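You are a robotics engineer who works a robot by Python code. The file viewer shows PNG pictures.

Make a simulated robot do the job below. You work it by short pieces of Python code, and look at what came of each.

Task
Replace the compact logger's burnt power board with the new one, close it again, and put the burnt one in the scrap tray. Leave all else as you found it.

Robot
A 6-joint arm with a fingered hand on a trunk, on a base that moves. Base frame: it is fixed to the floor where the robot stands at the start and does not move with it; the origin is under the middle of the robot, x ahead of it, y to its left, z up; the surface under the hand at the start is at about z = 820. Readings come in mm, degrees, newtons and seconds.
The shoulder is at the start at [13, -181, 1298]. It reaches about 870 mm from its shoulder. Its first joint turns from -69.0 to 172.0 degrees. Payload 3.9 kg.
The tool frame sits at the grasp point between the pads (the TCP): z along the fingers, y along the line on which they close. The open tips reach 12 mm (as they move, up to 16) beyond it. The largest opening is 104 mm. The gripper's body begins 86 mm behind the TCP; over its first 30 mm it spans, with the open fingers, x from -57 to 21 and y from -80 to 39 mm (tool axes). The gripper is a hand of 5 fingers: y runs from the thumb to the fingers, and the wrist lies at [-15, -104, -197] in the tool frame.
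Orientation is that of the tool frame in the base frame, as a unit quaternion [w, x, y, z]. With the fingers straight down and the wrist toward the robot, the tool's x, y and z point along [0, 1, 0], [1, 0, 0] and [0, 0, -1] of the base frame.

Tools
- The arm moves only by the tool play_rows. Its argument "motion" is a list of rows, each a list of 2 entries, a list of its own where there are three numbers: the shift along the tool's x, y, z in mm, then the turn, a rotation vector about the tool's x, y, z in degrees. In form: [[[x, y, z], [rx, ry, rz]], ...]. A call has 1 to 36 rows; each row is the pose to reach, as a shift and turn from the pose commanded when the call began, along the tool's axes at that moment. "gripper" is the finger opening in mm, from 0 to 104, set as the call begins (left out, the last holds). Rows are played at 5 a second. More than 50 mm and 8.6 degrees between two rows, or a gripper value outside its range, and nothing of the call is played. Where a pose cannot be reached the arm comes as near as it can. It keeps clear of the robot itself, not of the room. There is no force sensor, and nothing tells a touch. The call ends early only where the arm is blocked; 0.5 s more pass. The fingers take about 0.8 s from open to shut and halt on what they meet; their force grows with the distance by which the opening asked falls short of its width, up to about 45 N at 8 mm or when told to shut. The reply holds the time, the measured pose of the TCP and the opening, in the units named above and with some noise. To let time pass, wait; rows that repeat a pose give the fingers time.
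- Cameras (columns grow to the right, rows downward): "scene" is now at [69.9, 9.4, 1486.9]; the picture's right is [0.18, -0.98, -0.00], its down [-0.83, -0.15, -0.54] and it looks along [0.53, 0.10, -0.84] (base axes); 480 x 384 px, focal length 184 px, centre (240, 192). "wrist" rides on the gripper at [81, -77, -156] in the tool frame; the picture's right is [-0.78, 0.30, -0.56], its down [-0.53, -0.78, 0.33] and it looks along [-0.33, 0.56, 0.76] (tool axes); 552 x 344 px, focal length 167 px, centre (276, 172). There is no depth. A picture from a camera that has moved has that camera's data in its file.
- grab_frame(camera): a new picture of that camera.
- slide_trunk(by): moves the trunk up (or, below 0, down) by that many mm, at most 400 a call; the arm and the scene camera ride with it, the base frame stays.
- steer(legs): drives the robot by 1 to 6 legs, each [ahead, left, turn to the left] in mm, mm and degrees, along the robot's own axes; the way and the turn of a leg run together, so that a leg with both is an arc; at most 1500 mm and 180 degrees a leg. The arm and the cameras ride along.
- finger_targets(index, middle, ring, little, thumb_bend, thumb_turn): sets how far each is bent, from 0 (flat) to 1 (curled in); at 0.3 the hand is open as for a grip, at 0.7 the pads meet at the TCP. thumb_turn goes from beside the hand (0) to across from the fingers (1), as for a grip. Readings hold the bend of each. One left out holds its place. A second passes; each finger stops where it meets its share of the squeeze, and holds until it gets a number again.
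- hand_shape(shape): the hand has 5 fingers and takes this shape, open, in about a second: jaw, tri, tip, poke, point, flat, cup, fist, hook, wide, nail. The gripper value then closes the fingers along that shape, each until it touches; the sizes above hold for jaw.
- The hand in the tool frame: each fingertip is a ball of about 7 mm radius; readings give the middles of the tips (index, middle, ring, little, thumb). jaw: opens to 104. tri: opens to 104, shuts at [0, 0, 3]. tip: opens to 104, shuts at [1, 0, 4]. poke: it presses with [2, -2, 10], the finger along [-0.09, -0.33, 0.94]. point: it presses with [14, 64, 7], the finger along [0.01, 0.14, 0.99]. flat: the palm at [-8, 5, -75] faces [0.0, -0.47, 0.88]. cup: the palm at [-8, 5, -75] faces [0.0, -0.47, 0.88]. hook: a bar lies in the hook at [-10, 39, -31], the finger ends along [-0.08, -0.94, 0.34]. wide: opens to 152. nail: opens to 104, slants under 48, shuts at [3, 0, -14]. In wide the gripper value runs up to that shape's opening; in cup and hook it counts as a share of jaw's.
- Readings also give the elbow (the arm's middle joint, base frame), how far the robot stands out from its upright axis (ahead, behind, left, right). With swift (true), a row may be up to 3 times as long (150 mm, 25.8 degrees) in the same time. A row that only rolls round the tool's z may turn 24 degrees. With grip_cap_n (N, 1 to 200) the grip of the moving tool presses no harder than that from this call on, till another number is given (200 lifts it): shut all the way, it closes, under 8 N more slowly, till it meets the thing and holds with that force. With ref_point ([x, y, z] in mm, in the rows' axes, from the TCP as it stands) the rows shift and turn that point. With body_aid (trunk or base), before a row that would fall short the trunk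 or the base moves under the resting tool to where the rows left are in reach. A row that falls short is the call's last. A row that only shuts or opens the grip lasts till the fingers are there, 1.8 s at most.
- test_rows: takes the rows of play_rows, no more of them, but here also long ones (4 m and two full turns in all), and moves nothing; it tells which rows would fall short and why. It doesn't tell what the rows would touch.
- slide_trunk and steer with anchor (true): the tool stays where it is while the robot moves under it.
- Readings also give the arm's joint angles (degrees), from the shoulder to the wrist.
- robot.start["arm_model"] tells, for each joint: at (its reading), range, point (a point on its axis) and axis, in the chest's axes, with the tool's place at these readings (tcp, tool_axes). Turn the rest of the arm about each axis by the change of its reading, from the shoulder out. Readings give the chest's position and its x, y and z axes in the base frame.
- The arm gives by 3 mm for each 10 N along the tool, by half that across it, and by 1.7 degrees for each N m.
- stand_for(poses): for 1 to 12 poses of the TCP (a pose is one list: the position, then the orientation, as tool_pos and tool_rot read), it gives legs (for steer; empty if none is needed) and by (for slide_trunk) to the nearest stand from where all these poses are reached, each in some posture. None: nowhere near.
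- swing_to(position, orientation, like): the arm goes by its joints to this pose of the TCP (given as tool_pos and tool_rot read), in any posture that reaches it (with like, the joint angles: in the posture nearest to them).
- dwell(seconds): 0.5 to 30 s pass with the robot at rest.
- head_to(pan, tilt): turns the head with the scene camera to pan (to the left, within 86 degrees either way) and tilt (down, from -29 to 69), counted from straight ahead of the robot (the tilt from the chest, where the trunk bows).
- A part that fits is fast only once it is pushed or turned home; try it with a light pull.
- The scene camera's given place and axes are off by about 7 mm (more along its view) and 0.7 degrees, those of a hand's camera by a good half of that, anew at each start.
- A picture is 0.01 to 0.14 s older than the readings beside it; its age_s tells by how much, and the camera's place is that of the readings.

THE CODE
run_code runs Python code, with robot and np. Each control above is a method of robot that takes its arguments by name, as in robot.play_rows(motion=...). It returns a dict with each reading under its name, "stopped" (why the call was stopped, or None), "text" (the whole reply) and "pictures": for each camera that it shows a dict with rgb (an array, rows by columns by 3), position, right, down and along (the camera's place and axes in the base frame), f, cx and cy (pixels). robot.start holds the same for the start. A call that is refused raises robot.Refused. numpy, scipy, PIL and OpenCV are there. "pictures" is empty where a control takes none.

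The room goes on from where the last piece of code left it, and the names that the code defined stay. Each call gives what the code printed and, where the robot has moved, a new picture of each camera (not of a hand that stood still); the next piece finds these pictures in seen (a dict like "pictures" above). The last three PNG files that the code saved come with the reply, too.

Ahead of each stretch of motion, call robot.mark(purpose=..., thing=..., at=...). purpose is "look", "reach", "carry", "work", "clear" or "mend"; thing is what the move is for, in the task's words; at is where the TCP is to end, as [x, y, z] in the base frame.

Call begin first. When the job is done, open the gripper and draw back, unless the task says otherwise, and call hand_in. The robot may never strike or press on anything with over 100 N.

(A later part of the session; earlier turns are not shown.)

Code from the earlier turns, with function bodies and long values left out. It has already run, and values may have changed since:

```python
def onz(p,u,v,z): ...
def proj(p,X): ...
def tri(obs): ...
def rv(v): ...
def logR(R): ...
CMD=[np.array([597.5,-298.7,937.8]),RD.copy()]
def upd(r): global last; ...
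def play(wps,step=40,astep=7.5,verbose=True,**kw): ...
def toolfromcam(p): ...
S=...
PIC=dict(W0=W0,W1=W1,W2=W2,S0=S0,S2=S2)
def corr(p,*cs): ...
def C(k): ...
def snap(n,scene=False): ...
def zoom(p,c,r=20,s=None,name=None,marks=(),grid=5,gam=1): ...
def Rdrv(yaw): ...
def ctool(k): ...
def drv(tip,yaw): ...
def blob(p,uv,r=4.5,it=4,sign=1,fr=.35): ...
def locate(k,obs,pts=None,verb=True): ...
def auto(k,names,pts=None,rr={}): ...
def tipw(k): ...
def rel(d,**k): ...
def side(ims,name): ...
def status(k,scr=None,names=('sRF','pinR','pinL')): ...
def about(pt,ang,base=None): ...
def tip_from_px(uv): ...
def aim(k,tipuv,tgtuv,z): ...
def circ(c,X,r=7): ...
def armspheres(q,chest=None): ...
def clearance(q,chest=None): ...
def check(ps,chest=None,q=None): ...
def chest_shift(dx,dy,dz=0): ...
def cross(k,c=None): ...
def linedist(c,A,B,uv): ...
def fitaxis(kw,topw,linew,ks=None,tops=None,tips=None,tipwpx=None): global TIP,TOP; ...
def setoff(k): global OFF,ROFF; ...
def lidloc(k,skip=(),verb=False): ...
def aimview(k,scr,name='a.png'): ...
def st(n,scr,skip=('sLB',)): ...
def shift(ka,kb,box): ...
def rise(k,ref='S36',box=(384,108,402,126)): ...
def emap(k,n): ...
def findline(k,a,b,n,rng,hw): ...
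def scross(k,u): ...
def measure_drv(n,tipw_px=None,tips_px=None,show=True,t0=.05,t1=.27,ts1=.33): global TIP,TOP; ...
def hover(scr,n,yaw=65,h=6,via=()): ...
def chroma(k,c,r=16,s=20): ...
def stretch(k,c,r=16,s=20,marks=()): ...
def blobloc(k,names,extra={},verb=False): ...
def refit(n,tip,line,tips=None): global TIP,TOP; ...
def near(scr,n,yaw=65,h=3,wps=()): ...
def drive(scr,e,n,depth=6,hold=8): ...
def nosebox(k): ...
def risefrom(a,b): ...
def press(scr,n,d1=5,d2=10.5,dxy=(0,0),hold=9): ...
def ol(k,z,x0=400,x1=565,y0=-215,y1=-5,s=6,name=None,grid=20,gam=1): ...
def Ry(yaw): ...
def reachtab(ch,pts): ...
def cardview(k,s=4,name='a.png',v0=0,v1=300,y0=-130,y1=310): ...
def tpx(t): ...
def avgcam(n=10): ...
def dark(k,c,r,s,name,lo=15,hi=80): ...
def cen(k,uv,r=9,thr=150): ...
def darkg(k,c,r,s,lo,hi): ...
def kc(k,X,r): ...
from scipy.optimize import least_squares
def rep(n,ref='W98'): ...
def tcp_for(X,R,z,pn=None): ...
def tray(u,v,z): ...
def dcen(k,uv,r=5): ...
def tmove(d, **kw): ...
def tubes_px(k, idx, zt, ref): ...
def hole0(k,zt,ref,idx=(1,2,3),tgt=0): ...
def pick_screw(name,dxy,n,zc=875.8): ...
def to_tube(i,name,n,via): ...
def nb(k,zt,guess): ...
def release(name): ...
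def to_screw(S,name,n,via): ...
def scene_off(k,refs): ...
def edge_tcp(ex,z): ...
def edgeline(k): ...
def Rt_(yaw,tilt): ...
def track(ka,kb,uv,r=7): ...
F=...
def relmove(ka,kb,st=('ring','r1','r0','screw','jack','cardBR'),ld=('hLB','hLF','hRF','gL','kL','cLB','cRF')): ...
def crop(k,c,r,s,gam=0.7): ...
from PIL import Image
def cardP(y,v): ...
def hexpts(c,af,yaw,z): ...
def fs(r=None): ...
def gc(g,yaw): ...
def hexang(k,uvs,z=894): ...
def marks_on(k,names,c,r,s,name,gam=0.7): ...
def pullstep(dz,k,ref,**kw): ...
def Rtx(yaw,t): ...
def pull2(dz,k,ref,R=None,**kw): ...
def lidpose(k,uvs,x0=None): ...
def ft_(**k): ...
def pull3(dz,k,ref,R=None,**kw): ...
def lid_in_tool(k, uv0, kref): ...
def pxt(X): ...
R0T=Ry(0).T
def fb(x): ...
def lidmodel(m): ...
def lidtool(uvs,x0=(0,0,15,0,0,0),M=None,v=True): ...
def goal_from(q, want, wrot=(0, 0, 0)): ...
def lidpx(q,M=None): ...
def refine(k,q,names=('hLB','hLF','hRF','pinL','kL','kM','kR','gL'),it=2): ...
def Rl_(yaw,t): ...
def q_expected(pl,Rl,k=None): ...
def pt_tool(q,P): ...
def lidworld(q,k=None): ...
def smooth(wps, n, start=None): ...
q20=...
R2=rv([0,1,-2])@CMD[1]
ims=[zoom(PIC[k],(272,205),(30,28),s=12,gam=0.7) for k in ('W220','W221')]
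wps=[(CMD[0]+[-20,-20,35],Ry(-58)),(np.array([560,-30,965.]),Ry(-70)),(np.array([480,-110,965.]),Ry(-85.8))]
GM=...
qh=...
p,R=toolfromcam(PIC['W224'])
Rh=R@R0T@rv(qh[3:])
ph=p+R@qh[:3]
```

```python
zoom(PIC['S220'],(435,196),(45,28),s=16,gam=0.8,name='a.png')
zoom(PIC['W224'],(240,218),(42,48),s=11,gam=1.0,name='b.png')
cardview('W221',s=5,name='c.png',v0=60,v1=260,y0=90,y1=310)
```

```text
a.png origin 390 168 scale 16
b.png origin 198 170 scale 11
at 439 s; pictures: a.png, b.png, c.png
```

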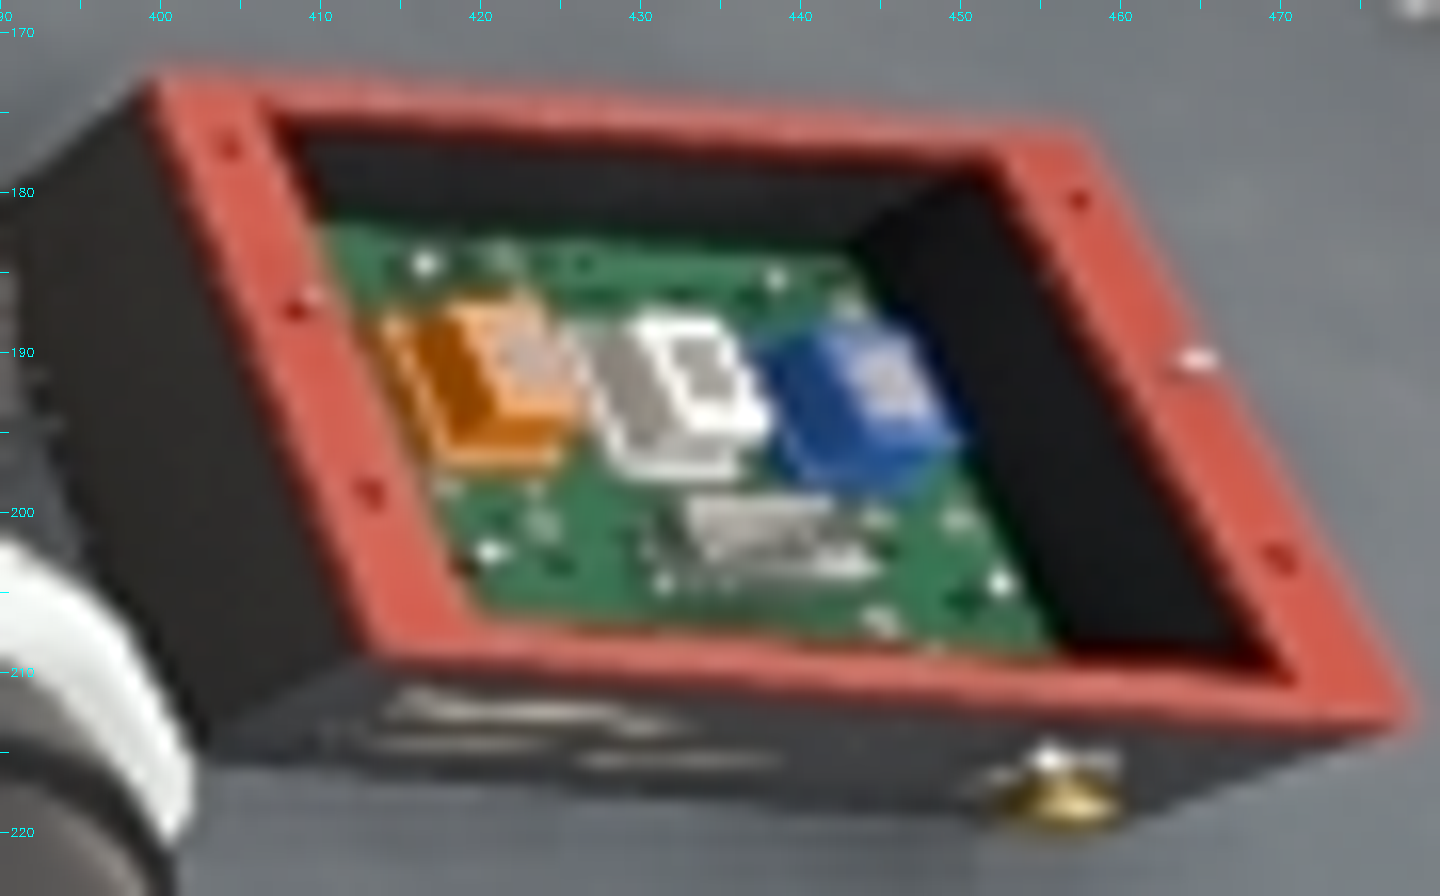

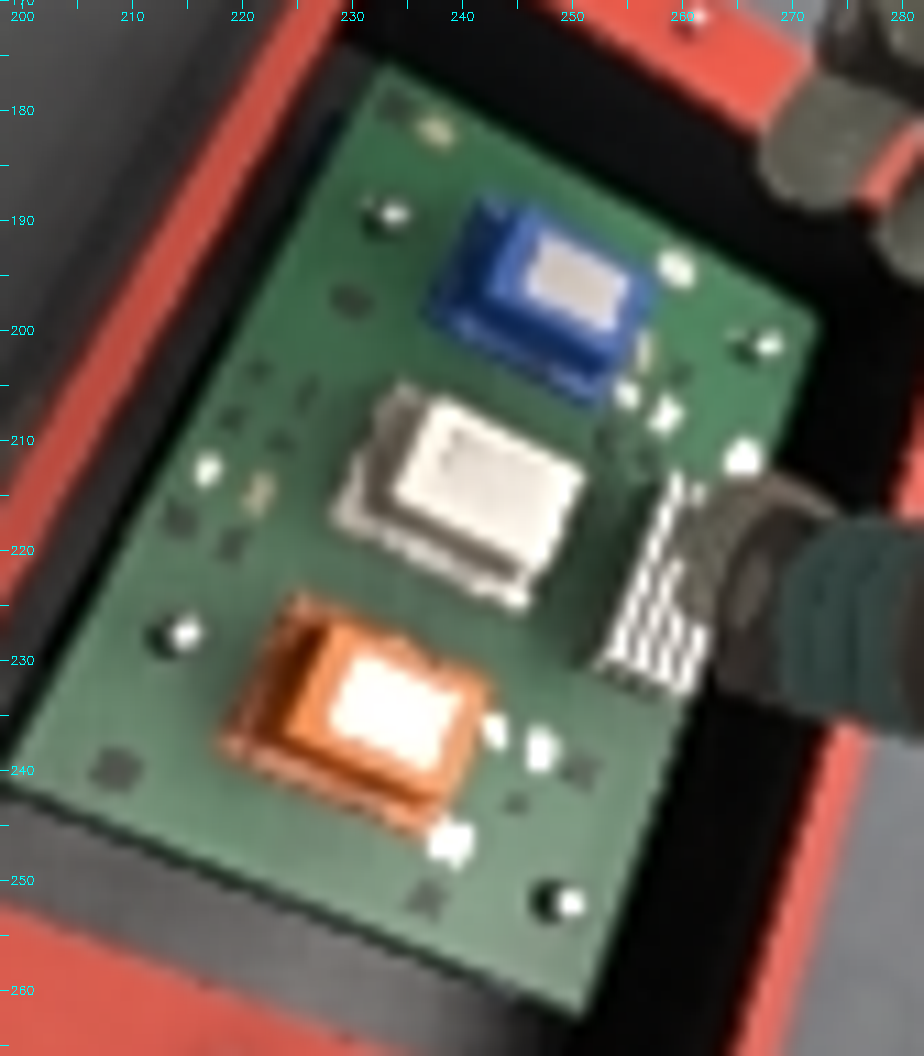

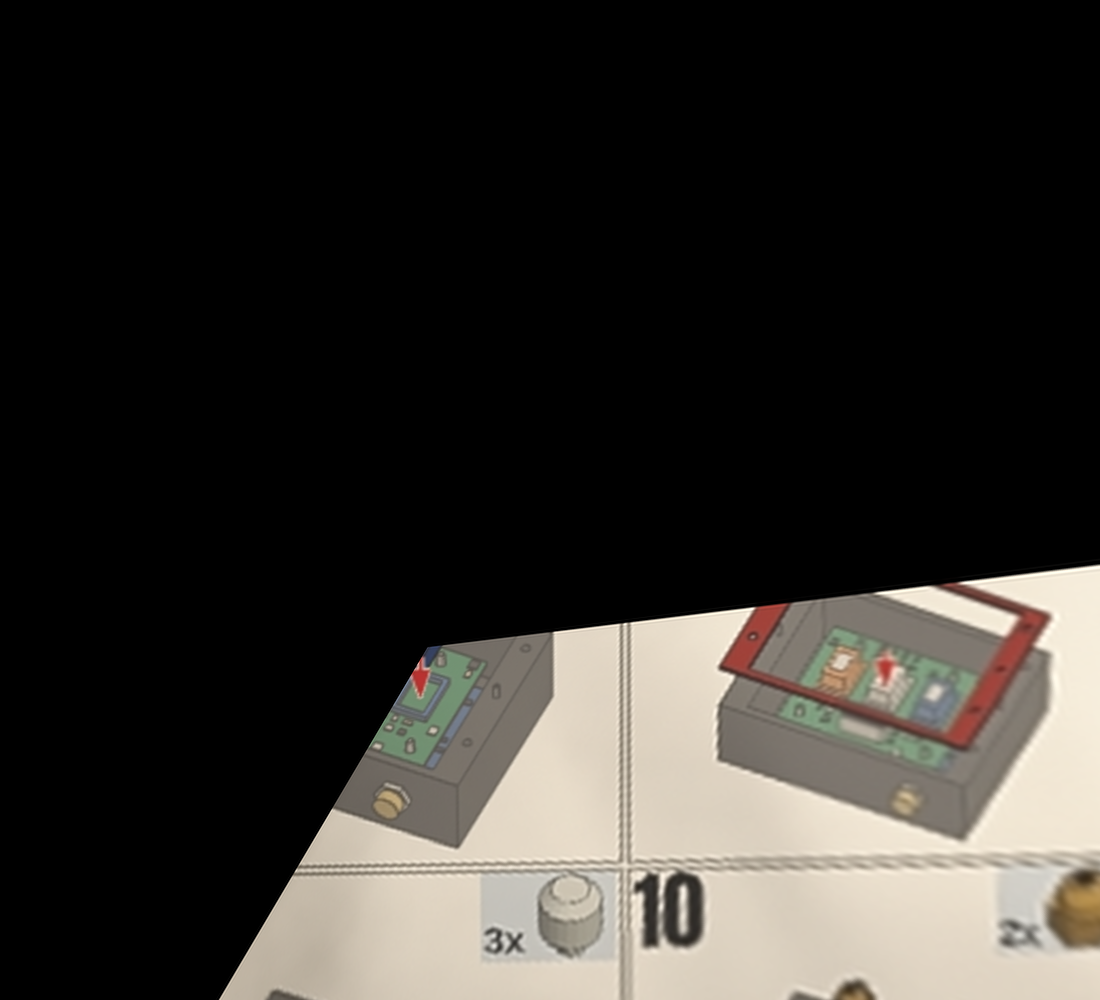

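```python
HP=np.array([472.7,-109.4,879.]); HR=rv([0,0,4.6])
def pnp_cam(k,uvs,M,HP=HP,HR=HR,w=(0.3,3)):
    p0=C(k); P=np.array([HP+HR@np.array(M[n],float) for n in uvs]); U=np.array(list(uvs.values()),float)
    s=least_squares(lambda c:np.r_[(proj(corr(p0,c),P)-U).ravel(),c[:3]*w[0]/3,c[3:]*w[1]/3],np.zeros(6)); print(k,np.round(s.x,2),np.abs(s.fun[:-6]).max().round(2)); return corr(p0,s.x)
cW=pnp_cam('W224',{'hLB':(189.5,258.3),'hLF':(244,277.8),'hRB':(241.6,160.4),'cRB':(235.3,151.3),'pinL':(219.8,269.3),'pinR':(261,171.7)},GM)
cS=pnp_cam('S220',{'cLB':(399,172.2),'cRB':(457.7,176),'cRF':(478.7,213.3),'cLF':(413,209),'hLB':(404.3,177),'hLF':(413,198.7),'hRB':(457.4,180.3),'hRF':(470,202.6),'pinR':(464.7,190.3)},GM)
def H(X): return np.round(np.r_[(HR.T@(X-HP))[:2],X[2]],1)
for n,(a,b) in {'pLB':((215,227.5),(416.6,184.5)),'pRB':((233.7,189.5),(438.5,185.3)),'pLF':((249.8,252),(420.6,202.4)),'pRF':((267.8,201.3),(452.5,204.3)),'bRB':((233,175.7),(443,184)),
 'wBL':((233.7,214.5),(429,187.7)),'wBR':((238.3,206),(434.5,187.7)),'wFR':((251,212.8),(438.5,194.5)),'wFL':((246.3,221.8),(432.7,195)),'oLab':((233.6,234.6),(423,190.5)),'bLab':((250.5,195.8),(445.3,191.8)),'ribBL':((253.5,230),(433,199.2)),'ribFL':((260.5,233),(434,203)),'inLB':((185.7,247.3),(406,174.7)),'inRB':((234.5,161.7),(452.3,177.5)),'inLF':((261.7,275.5),(420,206.7))}.items():
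    X,e=tri([(cW,*a),(cS,*b)]); print(n,H(X),e)
```

```text
W224 [ 0.98 -1.21 -1.81 -0.16  0.24  0.08] 0.36
S220 [ 1.35 -2.91  0.   -0.19  0.05  0.04] 0.8
pLB [ 33.   34.  862.3] [array([ 0., -0.]), array([-0., -0.])]
pRB [ 34.1 -32.2 864.5] [array([-0.1,  0. ]), array([0.1, 0. ])]
pLF [-34.1  46.2 863.4] [array([-0.1,  0.1]), array([0.1, 0. ])]
pRF [-33.5 -44.7 865.1] [array([-0.1,  0. ]), array([0.1, 0. ])]
bRB [ 45.3 -57.  857.7] [array([-0.3,  0.1]), array([0.2, 0. ])]
wBL [ 17.9   7.3 870.5] [array([-0.4,  0.2]), array([0.3, 0.1])]
wBR [ 17.6  -7.2 873. ] [array([-0.5,  0.2]), array([0.4, 0.1])]
wFR [ -7.3  -7.3 874. ] [array([-0.1,  0. ]), array([0.1, 0. ])]
wFL [ -7.7   7.4 869.9] [array([ 0.4, -0.2]), array([-0.3, -0.1])]
oLab [  4.6  33.6 872.7] [array([ 0.4, -0.2]), array([-0.3, -0.1])]
bLab [  5.  -33.4 873.1] [array([-0.2,  0.1]), array([0.2, 0. ])]
ribBL [-24.   14.5 871.7] [array([ 0.4, -0.2]), array([-0.4, -0.1])]
ribFL [-37.3  14.7 871.1] [array([-0.2,  0.1]), array([0.2, 0. ])]
inLB [ 57.9  71.2 878.7] [array([ 0.5, -0.2]), array([-0.2, -0.1])]
inRB [ 57.7 -70.6 879.5] [array([-0.1,  0.1]), array([0.1, 0. ])]
inLF [-58.2  70.4 879.9] [array([ 0.3, -0.2]), array([-0.2, -0.1])]
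at 439 s; pictures: none, as the robot has not moved
```

```python
def HW(x,y,z): 
    v=HP+HR@np.array([x,y,0.]); v[2]=z; return v
RB_=Ry(-85.4)
robot.mark(purpose='reach',thing='main board',at=list(np.round(HW(7.7,0,872))))
play([(HW(7.7,0,935)+[1.5,-0.7,0],RB_,15),(HW(7.7,0,903)+[1.5,-0.7,0],RB_,12)],gripper=92,grip_cap_n=200); fs(); snap('225')
zoom(PIC['W225'],(262,205),(75,85),s=6,gam=0.9,name='a.png')
```

```text
t 440.5 stop None pos [ 481.5 -108.6  903.1] err [-0.4  0.9  0.1] rerr [ 0.2  0.  -0.1] w 92.9 q [33.7, 28.7, 0.0, 83.2, -11.1, -104.6, 69.1]
t 440.5 p [481.5, -108.6, 903.1] w 92.9 bend [0.34, 0.35, 0.95, 0.96, 0.34, 0.98] I [ 8.7 53.2  4.1] M [-8.9 53.2  3.9] T [ -0.3 -53.8   3.2]
a.png origin 187 120 scale 6
at 441 s; pictures: scene, wrist, a.png
```

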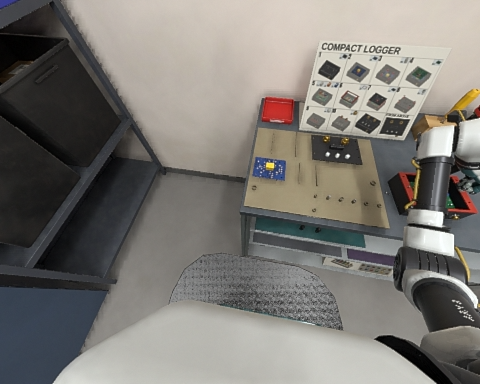

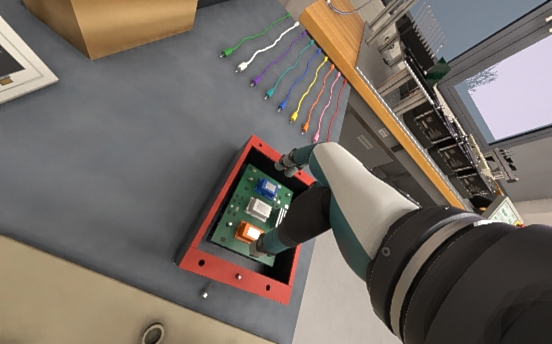

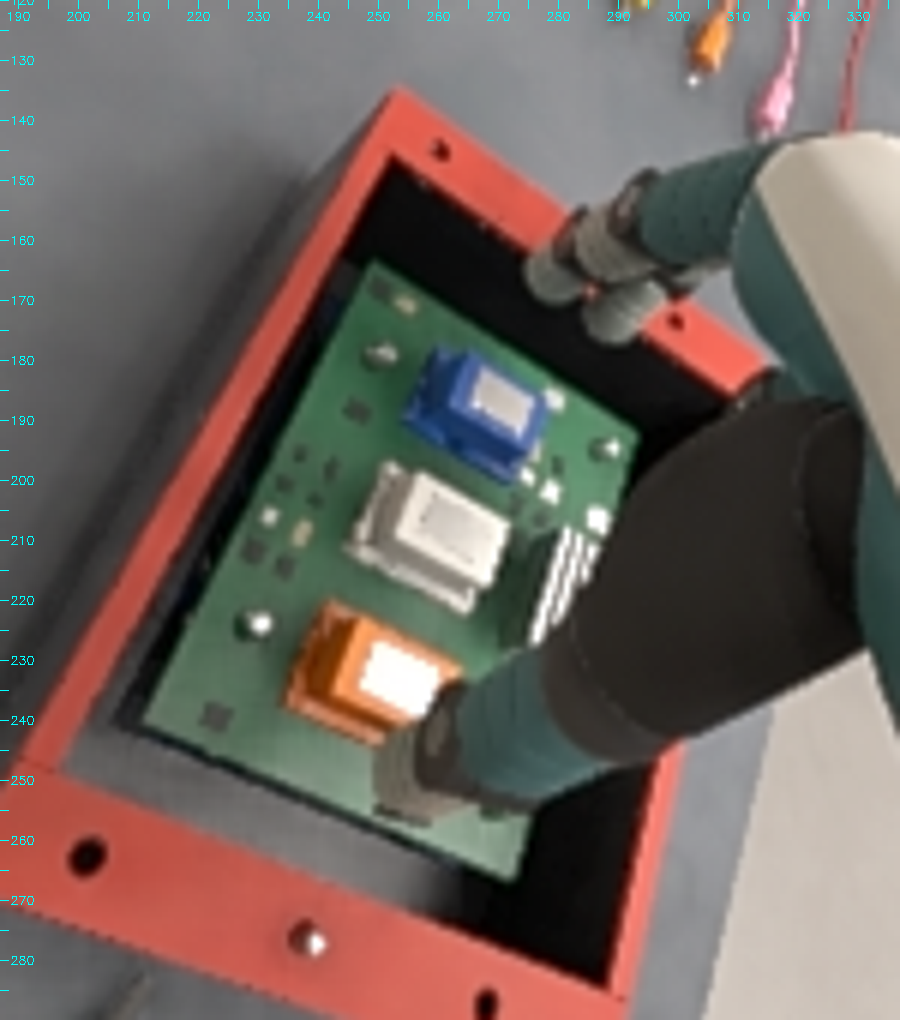

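```python
GM.update({'inLB':(58,70.6,0),'inRB':(58,-70.6,0),'inLF':(-58,70.6,0),'inRF':(-58,-70.6,0)})
U25={'hLB':(201.6,262.8),'hLF':(268,287.3),'hRB':(260.4,145),'hRF':(299.4,173.4),'cRB':(253.3,134),'inRB':(252,145.3),'inLF':(288,284.8),'inLB':(196.5,248.3)}
cW2=pnp_cam('W225',U25,GM)
def toolH(c):
    p,R=toolfromcam(dict(c,position=c['position']))
    return p,R
q=lidtool(U25,[0,0,24,0,0,90],M=GM)
def toolinH(q):
    Rq=R0T@rv(q[3:]); p=-Rq.T@q[:3]; return np.round(p+[0,0,879],1),np.round(logR(Rq.T@Ry(-90).T),1)
print('tool in housing',toolinH(q))
zoom(PIC['W225'],(255,215),(32,36),s=14,gam=1.0,name='a.png')
```

```text
W225 [-0.22 -1.72 -0.5  -0.18  0.13 -0.  ] 0.73
in tool [-8.2 -1.3 25.9] rot [ 0.3 -0.4 90.2] res 0.8
tool in housing (array([  8.4,  -1.4, 904.8]), array([ 0.1,  0.5, -0.2]))
a.png origin 223 179 scale 14
at 441 s; pictures: a.png
```

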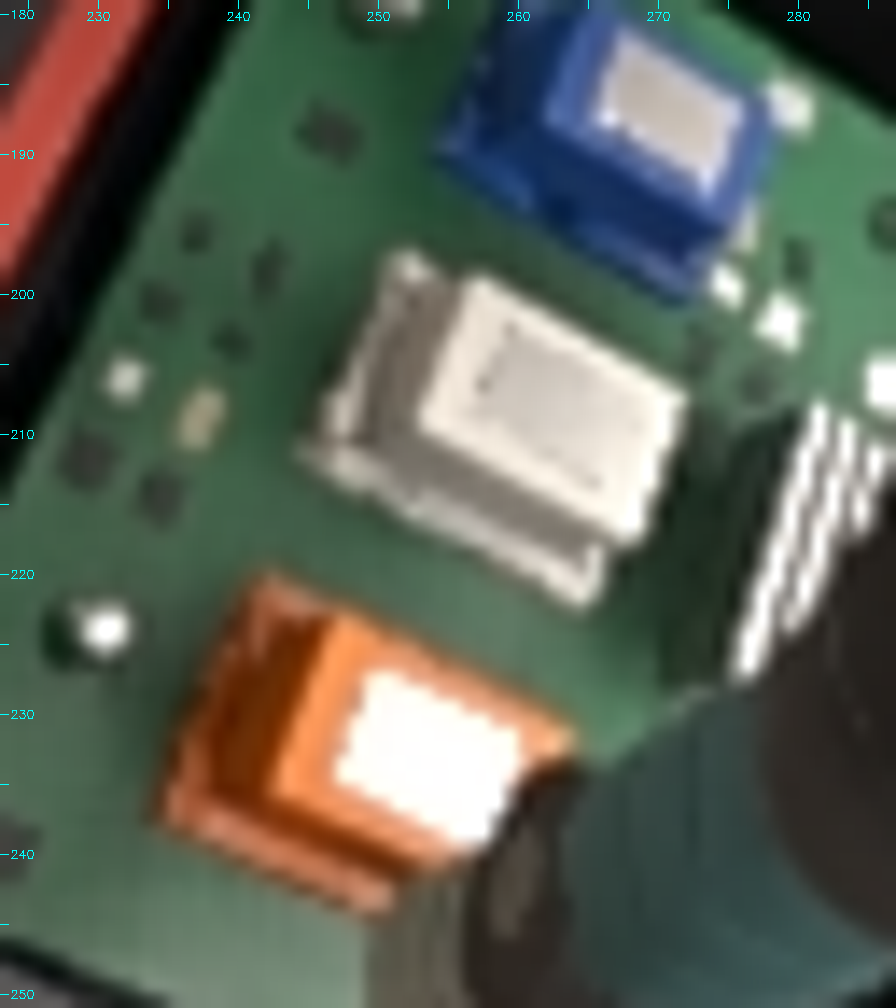

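```python
for n,(a,b) in {'wBL':((233.7,214.5),(252.8,209.3)),'wBR':((238.3,206),(256.8,198.3)),'wFR':((251,212.8),(272.3,207.3)),'wFL':((246.3,221.8),(268.3,218.3)),'rimFL':((245.5,225.3),(265,222.5)),'rimBR':((234.3,204.7),(252,196.7)),'bRB':((233,175.7),(249,163.3)),'bRF':((272.7,199),(293.7,192.7)),'bLF':((251,262.3),(273,266.7)),'bLB':((198,240.7),(210.7,240.5))}.items():
    X,e=tri([(cW,*a),(cW2,*b)]); print(n,H(X),e)
for z in (857,860,863): print(z,H(onz(cW2,244,211.5,z)),H(onz(cW2,265,222.5,z)),H(onz(cW2,252,196.7,z)),H(onz(cW2,234.3,237.5,z)))
for z in (870,872,874): print(z,[H(onz(cW2,*u,z))[:2] for u in ((252.8,209.3),(256.8,198.3),(272.3,207.3),(268.3,218.3),(242.3,235.7),(247,222.3),(262,187.7),(274,195.3))])
```

```text
wBL [ 17.2   7.2 870.8] [array([0.1, 0.3]), array([-0.1, -0.4])]
wBR [ 14.7 -11.2 863.8] [array([-0.1, -0.2]), array([0.1, 0.2])]
wFR [ -8.2  -8.  872. ] [array([0. , 0.1]), array([-0. , -0.1])]
wFL [ -3.5  11.2 880.2] [array([0. , 0.3]), array([-0. , -0.3])]
rimFL [-13.9   9.8 854.6] [array([0. , 0.1]), array([-0. , -0.1])]
rimBR [ 21.1 -10.9 861.1] [array([-0.1, -0.2]), array([0.1, 0.2])]
bRB [ 43.9 -60.9 850.9] [array([-0.1, -0.1]), array([0.1, 0.1])]
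bRF [-47.9 -59.9 853.1] [array([0. , 0.1]), array([-0. , -0.1])]
bLF [-44.8  57.9 858. ] [array([ 0.1, -0.3]), array([-0.1,  0.4])]
bLB [ 46.9  59.  867.6] [array([-0. ,  0.1]), array([ 0. , -0.1])]
857 [ 22.  11. 857.] [-12.8  10.7 857. ] [ 20.  -12.9 857. ] [ 20.  45. 857.]
860 [ 23.  12. 860.] [-11.3  11.7 860. ] [ 21.  -11.6 860. ] [ 21.1  45.4 860. ]
863 [ 24.  13. 863.] [ -9.8  12.7 863. ] [ 22.  -10.3 863. ] [ 22.1  45.9 863. ]
870 [array([16.6,  7.3]), array([17.3, -8.7]), array([-9.3, -8.8]), array([-9. ,  7.8]), array([16.2, 41.7]), array([17.2, 25.3]), array([ 16.1, -26.5]), array([ -5.6, -26.3])]
872 [array([17.4,  8. ]), array([18. , -7.8]), array([-8.3, -7.9]), array([-7.9,  8.6]), array([17., 42.]), array([17.9, 25.9]), array([ 16.9, -25.5]), array([ -4.6, -25.2])]
874 [array([18.1,  8.8]), array([18.8, -6.9]), array([-7.2, -7. ]), array([-6.9,  9.3]), array([17.8, 42.4]), array([18.7, 26.4]), array([ 17.7, -24.4]), array([ -3.6, -24.2])]
at 441 s; pictures: none, as the robot has not moved
```

```python
tmove([[-1.2,-1.4,12],[-1.2,-1.4,22],[-1.2,-1.4,28],[-1.2,-1.4,32.3]],gripper=95); fs(); snap('226')
def hfit(k,q0,names=('hLB','hLF','hRB'),extra={},v=True):
    q=np.array(q0,float)
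    for _ in range(3):
        U=lidpx(q,GM); uvs=dict(extra)
        for n in names:
            c=dcen(k,U[n]-.5,5)
            if c is not None: uvs[n]=c+.5
        P=np.array([GM[n] for n in uvs],float); UU=np.array(list(uvs.values()))
        s=least_squares(lambda x:np.r_[(pxt((P@rv(x[3:]).T)@R0T.T+x[:3])-UU).ravel(),(x[3:]-np.array(q0)[3:])*0.6],q); q=s.x
    if v: print(k,'housing in tool',np.round(q,1),'tool in housing',toolinH(q),np.abs(s.fun).max().round(2))
    return q
q26=hfit('W226',[-7,0,-6.5,0.3,-0.4,90.2])
zoom(PIC['W226'],(272,205),(75,95),s=5,gam=0.9,name='a.png',marks=list(lidpx(q26,GM).values()))
```

```text
t 441.8 stop None pos [ 479.5 -107.8  870.7] err [-1.1  0.4  0. ] rerr [ 0.2 -0.1 -0.1] w 95.3 q [30.9, 27.7, 0.0, 81.6, -11.4, -100.9, 71.4]
t 441.8 p [479.5, -107.8, 870.7] w 95.3 bend [0.34, 0.34, 0.95, 0.96, 0.33, 0.98] I [ 8.2 53.3  4.4] M [-8.9 53.8  3.9] T [  0.4 -55.3   3.1]
W226 housing in tool [-7.6  1.  -5.4  0.2 -0.4 90.1] tool in housing (array([  7.5,   1. , 873.6]), array([ 0.1,  0.4, -0.1])) 0.07
a.png origin 197 110 scale 5
at 442 s; pictures: scene, wrist, a.png
```

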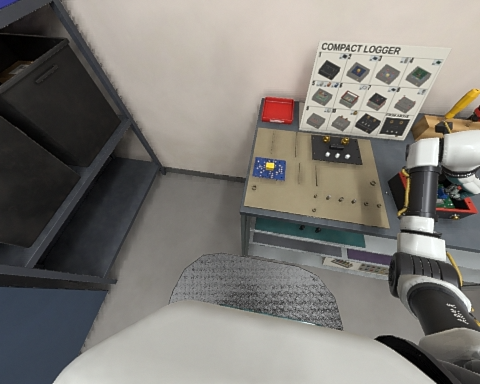

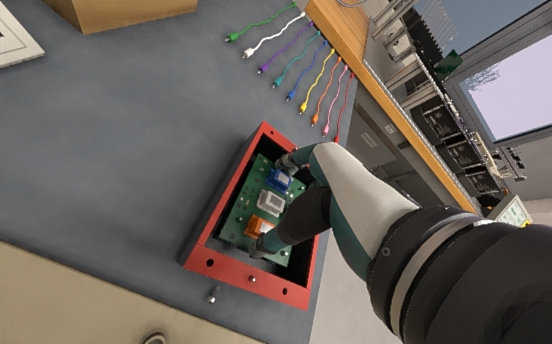

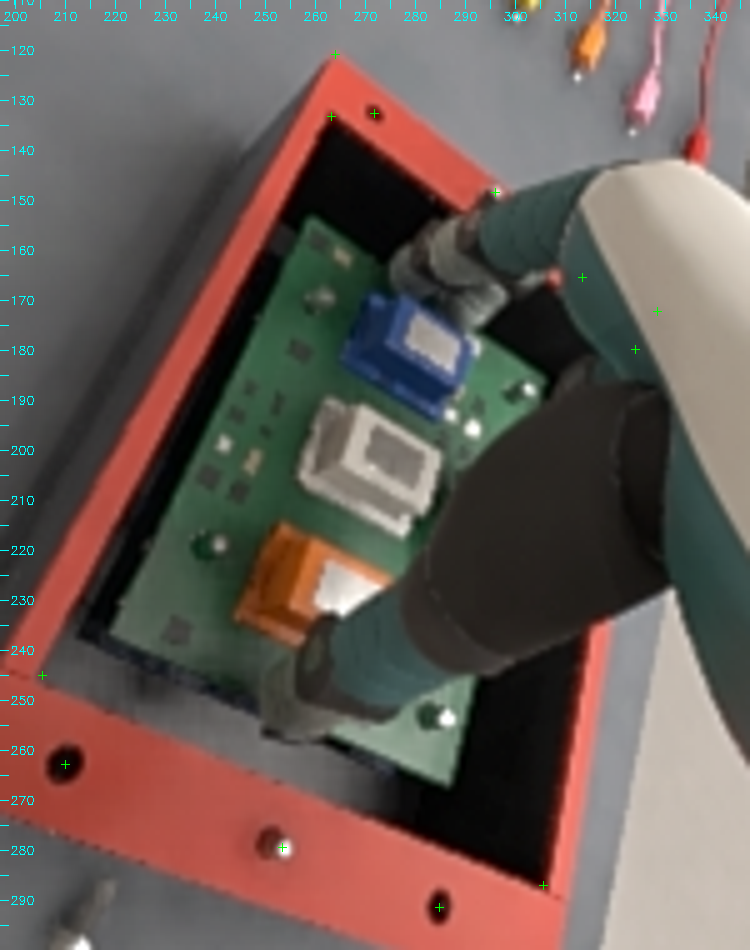

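```python
tmove([[0,1.3,2.5]],verbose=False); snap('227'); q27=hfit('W227',q26-[0,1.3,2.5,0,0,0])
ft_(index=0.397,middle=0.397,thumb_bend=0.395); snap('228'); q28=hfit('W228',q27)
ims=[zoom(PIC[k],(270,205),(45,58),s=8,gam=0.9) for k in ('W227','W228')]
Image.fromarray(np.hstack(ims)).save('a.png')
```

```text
W227 housing in tool [-6.5 -0.9 -7.7  0.2 -0.3 90.1] tool in housing (array([  6.5,  -0.9, 871.3]), array([ 0.1,  0.3, -0.1])) 0.11
t 443.7 p [478.0, -108.4, 869.2] w 80.7 bend [0.4, 0.39, 0.95, 0.96, 0.37, 0.98] I [ 5.1 46.1  2.7] M [-10.9  46.4   5.2] T [  2.3 -48.8   3. ]
W228 housing in tool [-6.8 -0.5 -6.6  0.1 -0.3 90.1] tool in housing (array([  6.7,  -0.5, 872.4]), array([ 0.1,  0.3, -0.1])) 0.04
at 444 s; pictures: scene, wrist, a.png
```

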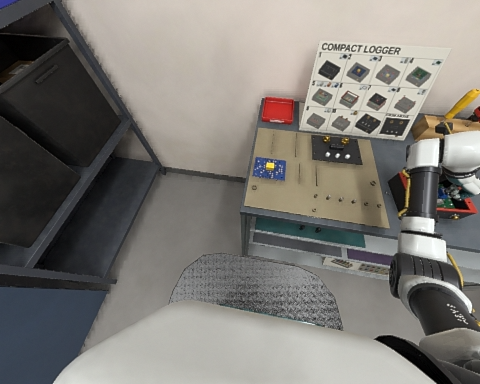

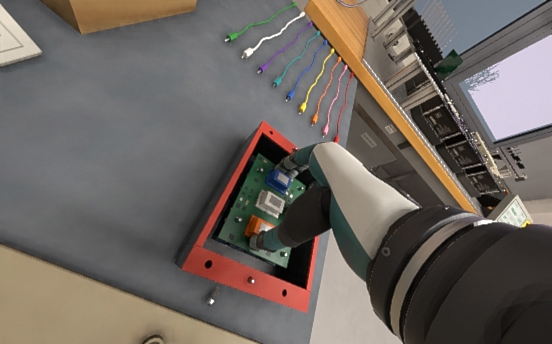

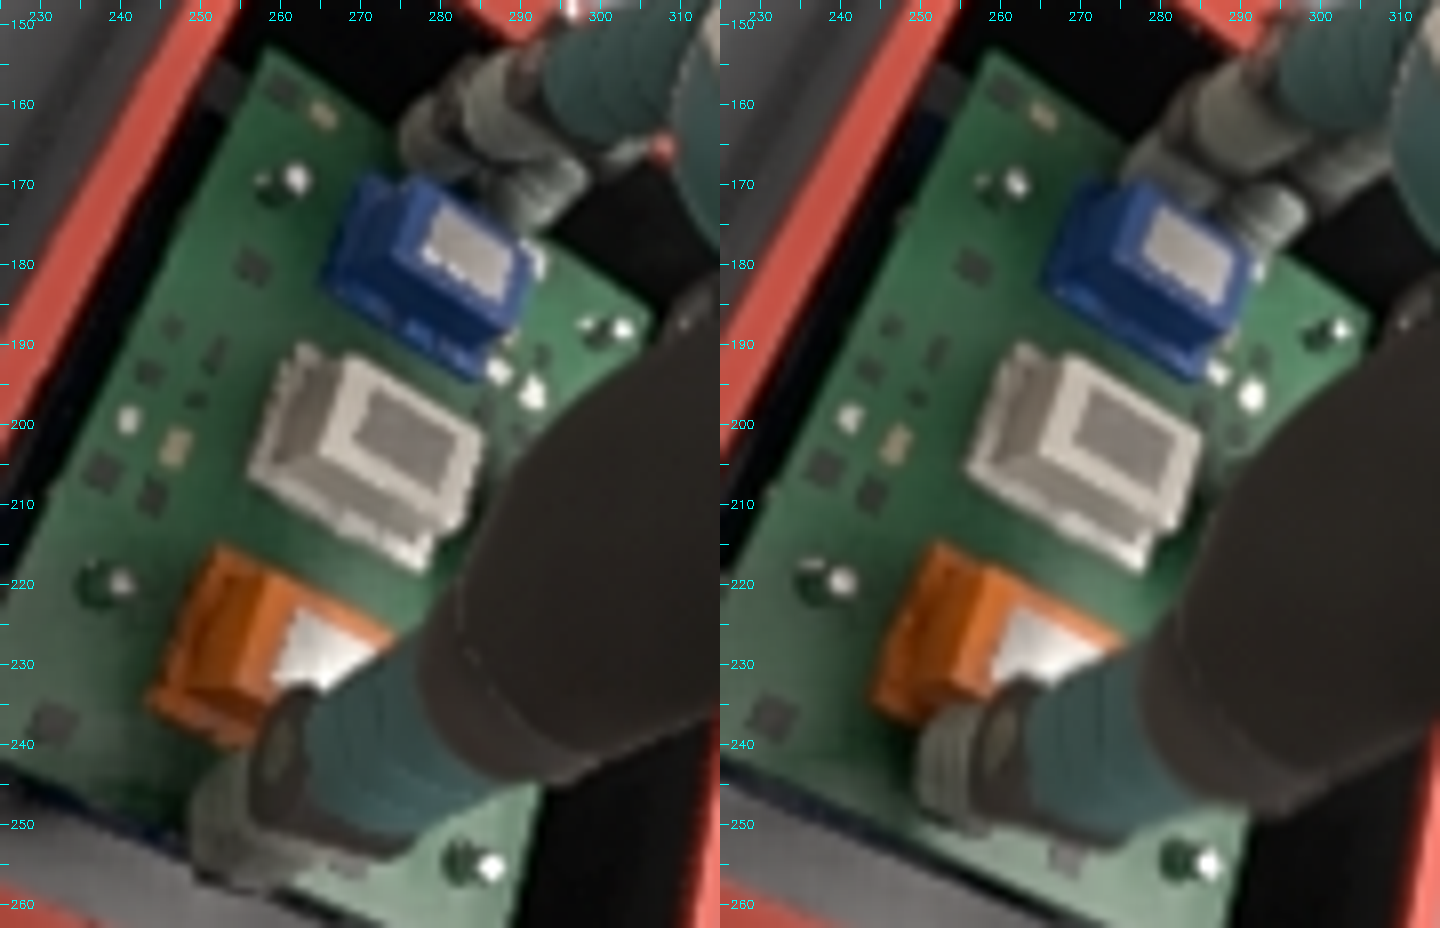

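```python
p=C('W228')
for n,uv in {'b1':(231.5,237),'b2':(257,180.3),'b3':(247,202.5),'b4':(291.5,196.3),'b5':(265.3,161),'b6':(238,205.5)}.items(): F[n]=tuple(onz(p,*uv,857))
for n,uv in {'pw':(275.5,202),'pb':(283.5,179.5),'po':(259.5,228)}.items(): F[n]=tuple(onz(p,*uv,871.5))
U=lidpx(q28,GM)
for n in ('hLB','hLF','hRB','cRB','inRB','inLF'): F['H'+n]=tuple(onz(p,*U[n],879))
STB=tuple('H'+n for n in ('hLB','hLF','hRB','cRB','inRB','inLF')); LDB=('b1','b2','b3','b4','b5','b6')
def dzs(ka,kb,names):
    p=C(ka); out={}
    for n in names:
        X=np.array(F[n],float); uv=proj(p,X); d=track(ka,kb,uv); e=proj(p,X+[0,0,1])-uv; out[n]=round(float(d@e/(e@e)),1)
    return out
def pull4(dz,k,ref,**kw):
    play([(CMD[0]+[0,0,dz],CMD[1],4)],verbose=False,**kw); fs(); snap(k); print('cmd z',CMD[0][2].round(1)); r=relmove(ref,'W'+k,st=STB,ld=LDB); print('  vs hand',dzs(ref,'W'+k,('pw','pb','po','b2','b3','HhLF'))); return r
robot.mark(purpose='work',thing='main board',at=list(np.round(HW(7.7,0,885))))
pull4(4,'229','W228')
ims=[zoom(PIC[k],(270,205),(45,58),s=8,gam=0.9) for k in ('W228','W229')]
Image.fromarray(np.hstack(ims)).save('a.png')
```

```text
t 444.7 p [478.1, -107.8, 872.9] w 86.0 bend [0.37, 0.38, 0.95, 0.96, 0.38, 0.99] I [ 6.3 52.2  1.4] M [-14.1  47.2   6.1] T [ -2.7 -48.9   2.6]
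cmd z 872.2
W228 W229 static [ 0.17  0.46 -2.84  0.01 -0.07  0.07] 0.23 lid [-0.28 -0.13 -1.37  1.36  0.15  0.49] 0.43
  vs hand {'pw': -1.7, 'pb': -3.0, 'po': -2.1, 'b2': -2.8, 'b3': -2.2, 'HhLF': -2.9}
at 445 s; pictures: scene, wrist, a.png
```

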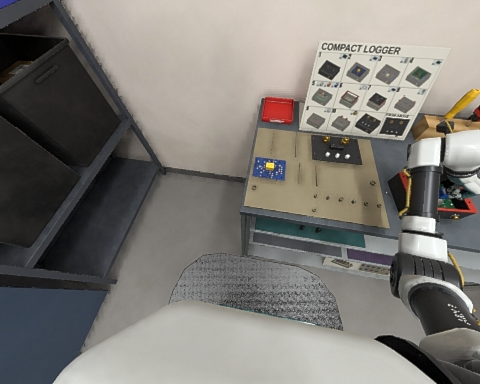

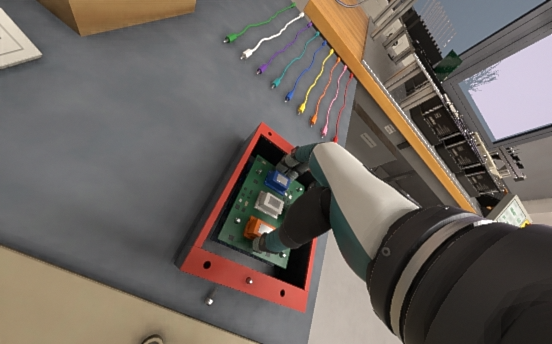

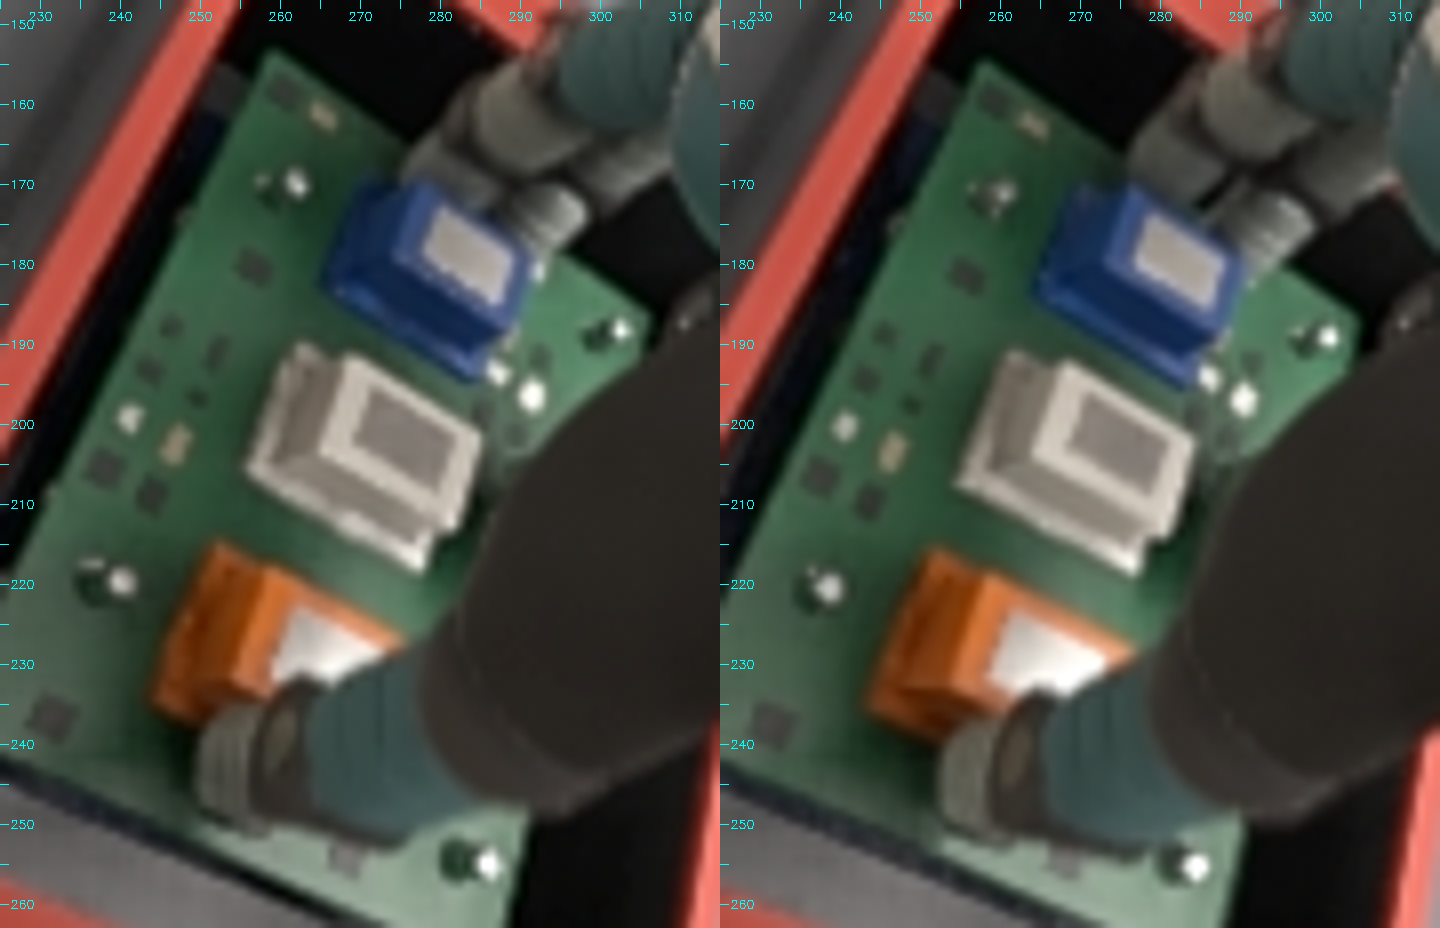

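```python
for i in range(4):
    upd(robot.dwell(seconds=0.5)); fs(); snap('230'); relmove('W228','W230',st=STB,ld=LDB)
ims=[zoom(PIC[k],(270,205),(45,58),s=8,gam=0.9) for k in ('W229','W230')]
Image.fromarray(np.hstack(ims)).save('a.png')
```

```text
t 445.4 p [478.1, -107.4, 872.7] w 81.6 bend [0.39, 0.39, 0.95, 0.96, 0.4, 1.0] I [ 6.1 47.9  3.9] M [-9.6 48.9  2. ] T [ -2.3 -48.5   2.5]
W228 W230 static [ 0.07  0.03 -2.55  0.01 -0.17  0.05] 0.21 lid [ 0.17 -0.4  -0.29  1.75  0.27  0.46] 0.56
t 446.0 p [478.1, -107.7, 873.1] w 80.9 bend [0.39, 0.38, 0.95, 0.96, 0.4, 1.0] I [ 5.4 46.6  4.6] M [-10.7  47.8   5. ] T [ -2.1 -48.1   1.3]
W228 W230 static [-0.01  0.17 -2.92 -0.04 -0.06  0.03] 0.23 lid [ 0.26 -0.42  0.02  2.33  0.17  0.35] 0.7
t 446.5 p [478.2, -107.8, 872.7] w 80.9 bend [0.4, 0.4, 0.95, 0.96, 0.4, 0.99] I [ 5.2 46.6  1.3] M [-10.6  47.2   3.3] T [ -1.6 -49.5   2. ]
W228 W230 static [-0.06  0.38 -2.62  0.09 -0.17  0.01] 0.12 lid [-0.37  0.29  0.12  0.85 -0.94  0.05] 0.69
t 447.0 p [478.1, -107.8, 873.2] w 81.0 bend [0.39, 0.38, 0.95, 0.96, 0.41, 0.99] I [ 6.5 46.8  5.5] M [-11.9  47.8   6.4] T [ -1.6 -49.5   2. ]
W228 W230 static [ 0.12  0.3  -3.05  0.15 -0.09  0.03] 0.14 lid [ 0.47 -0.21 -0.9   2.02  0.4   0.52] 0.74
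at 447 s; pictures: scene, wrist, a.png
```

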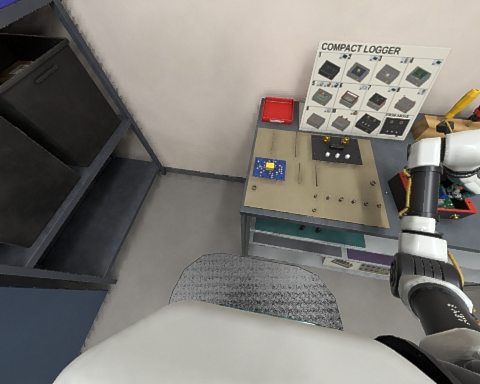

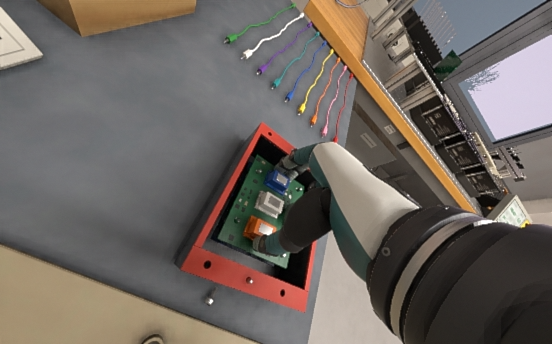

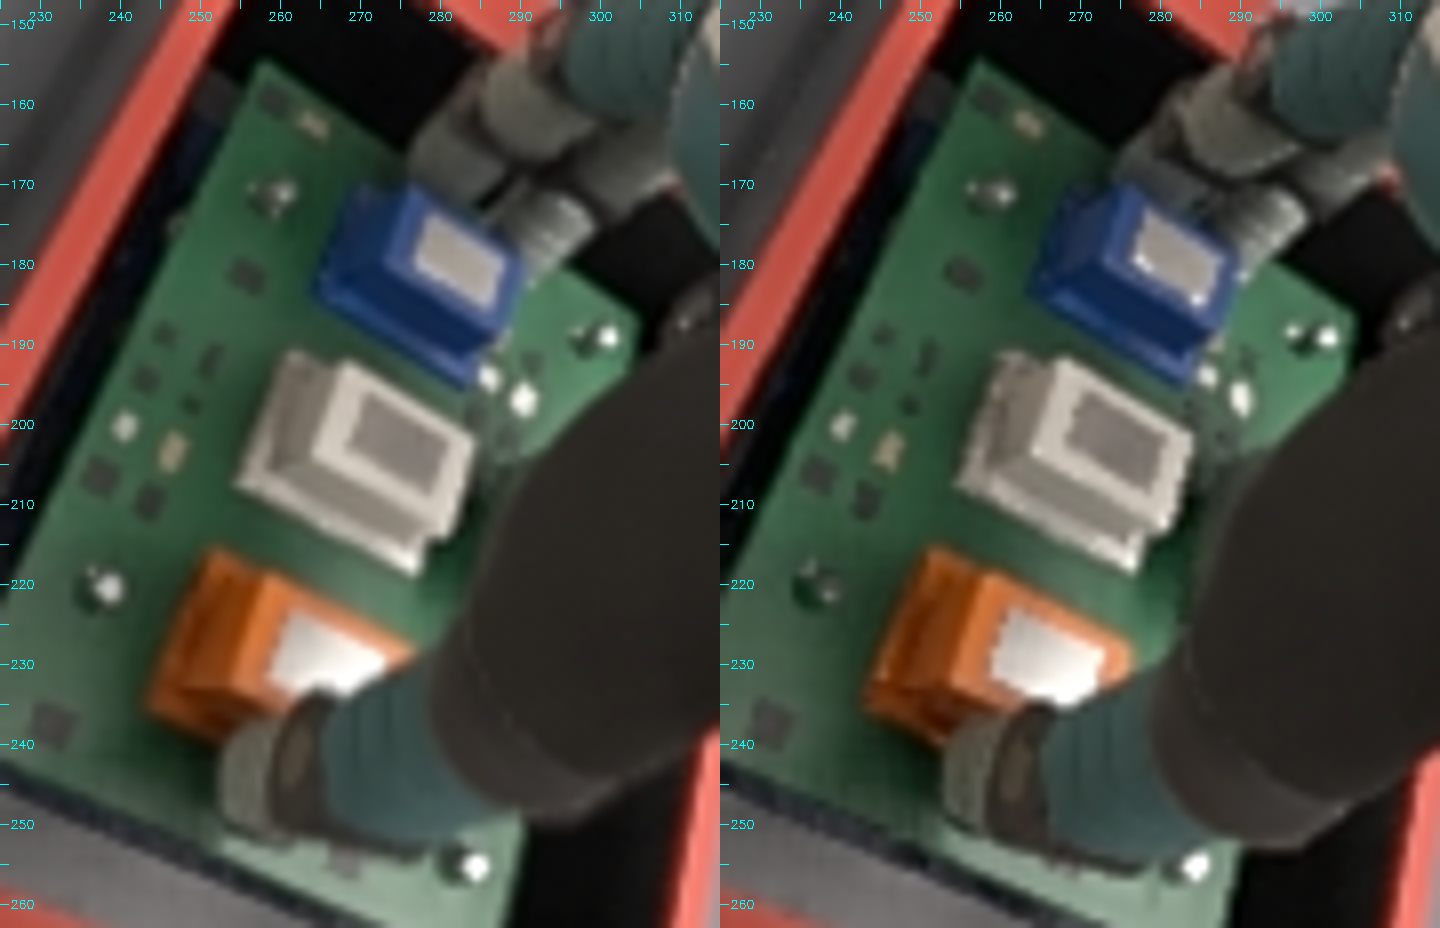

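```python
pull4(5,'231','W228')
ims=[zoom(PIC[k],(270,205),(45,58),s=8,gam=0.9) for k in ('W230','W231')]
Image.fromarray(np.hstack(ims)).save('a.png')
```

```text
t 448.0 p [478.3, -108.2, 879.2] w 80.8 bend [0.38, 0.39, 0.95, 0.96, 0.41, 0.99] I [ 8.1 47.8  6.4] M [-10.5  48.4   3.1] T [ -2.2 -48.    2.4]
cmd z 877.2
W228 W231 static [-0.27  0.36 -7.71 -0.1  -0.06  0.06] 0.87 lid [ 0.8  -1.41 -4.16  4.23  1.22  0.64] 1.27
  vs hand {'pw': -4.9, 'pb': -7.2, 'po': -3.8, 'b2': -8.4, 'b3': -5.5, 'HhLF': -7.1}
at 448 s; pictures: scene, wrist, a.png
```

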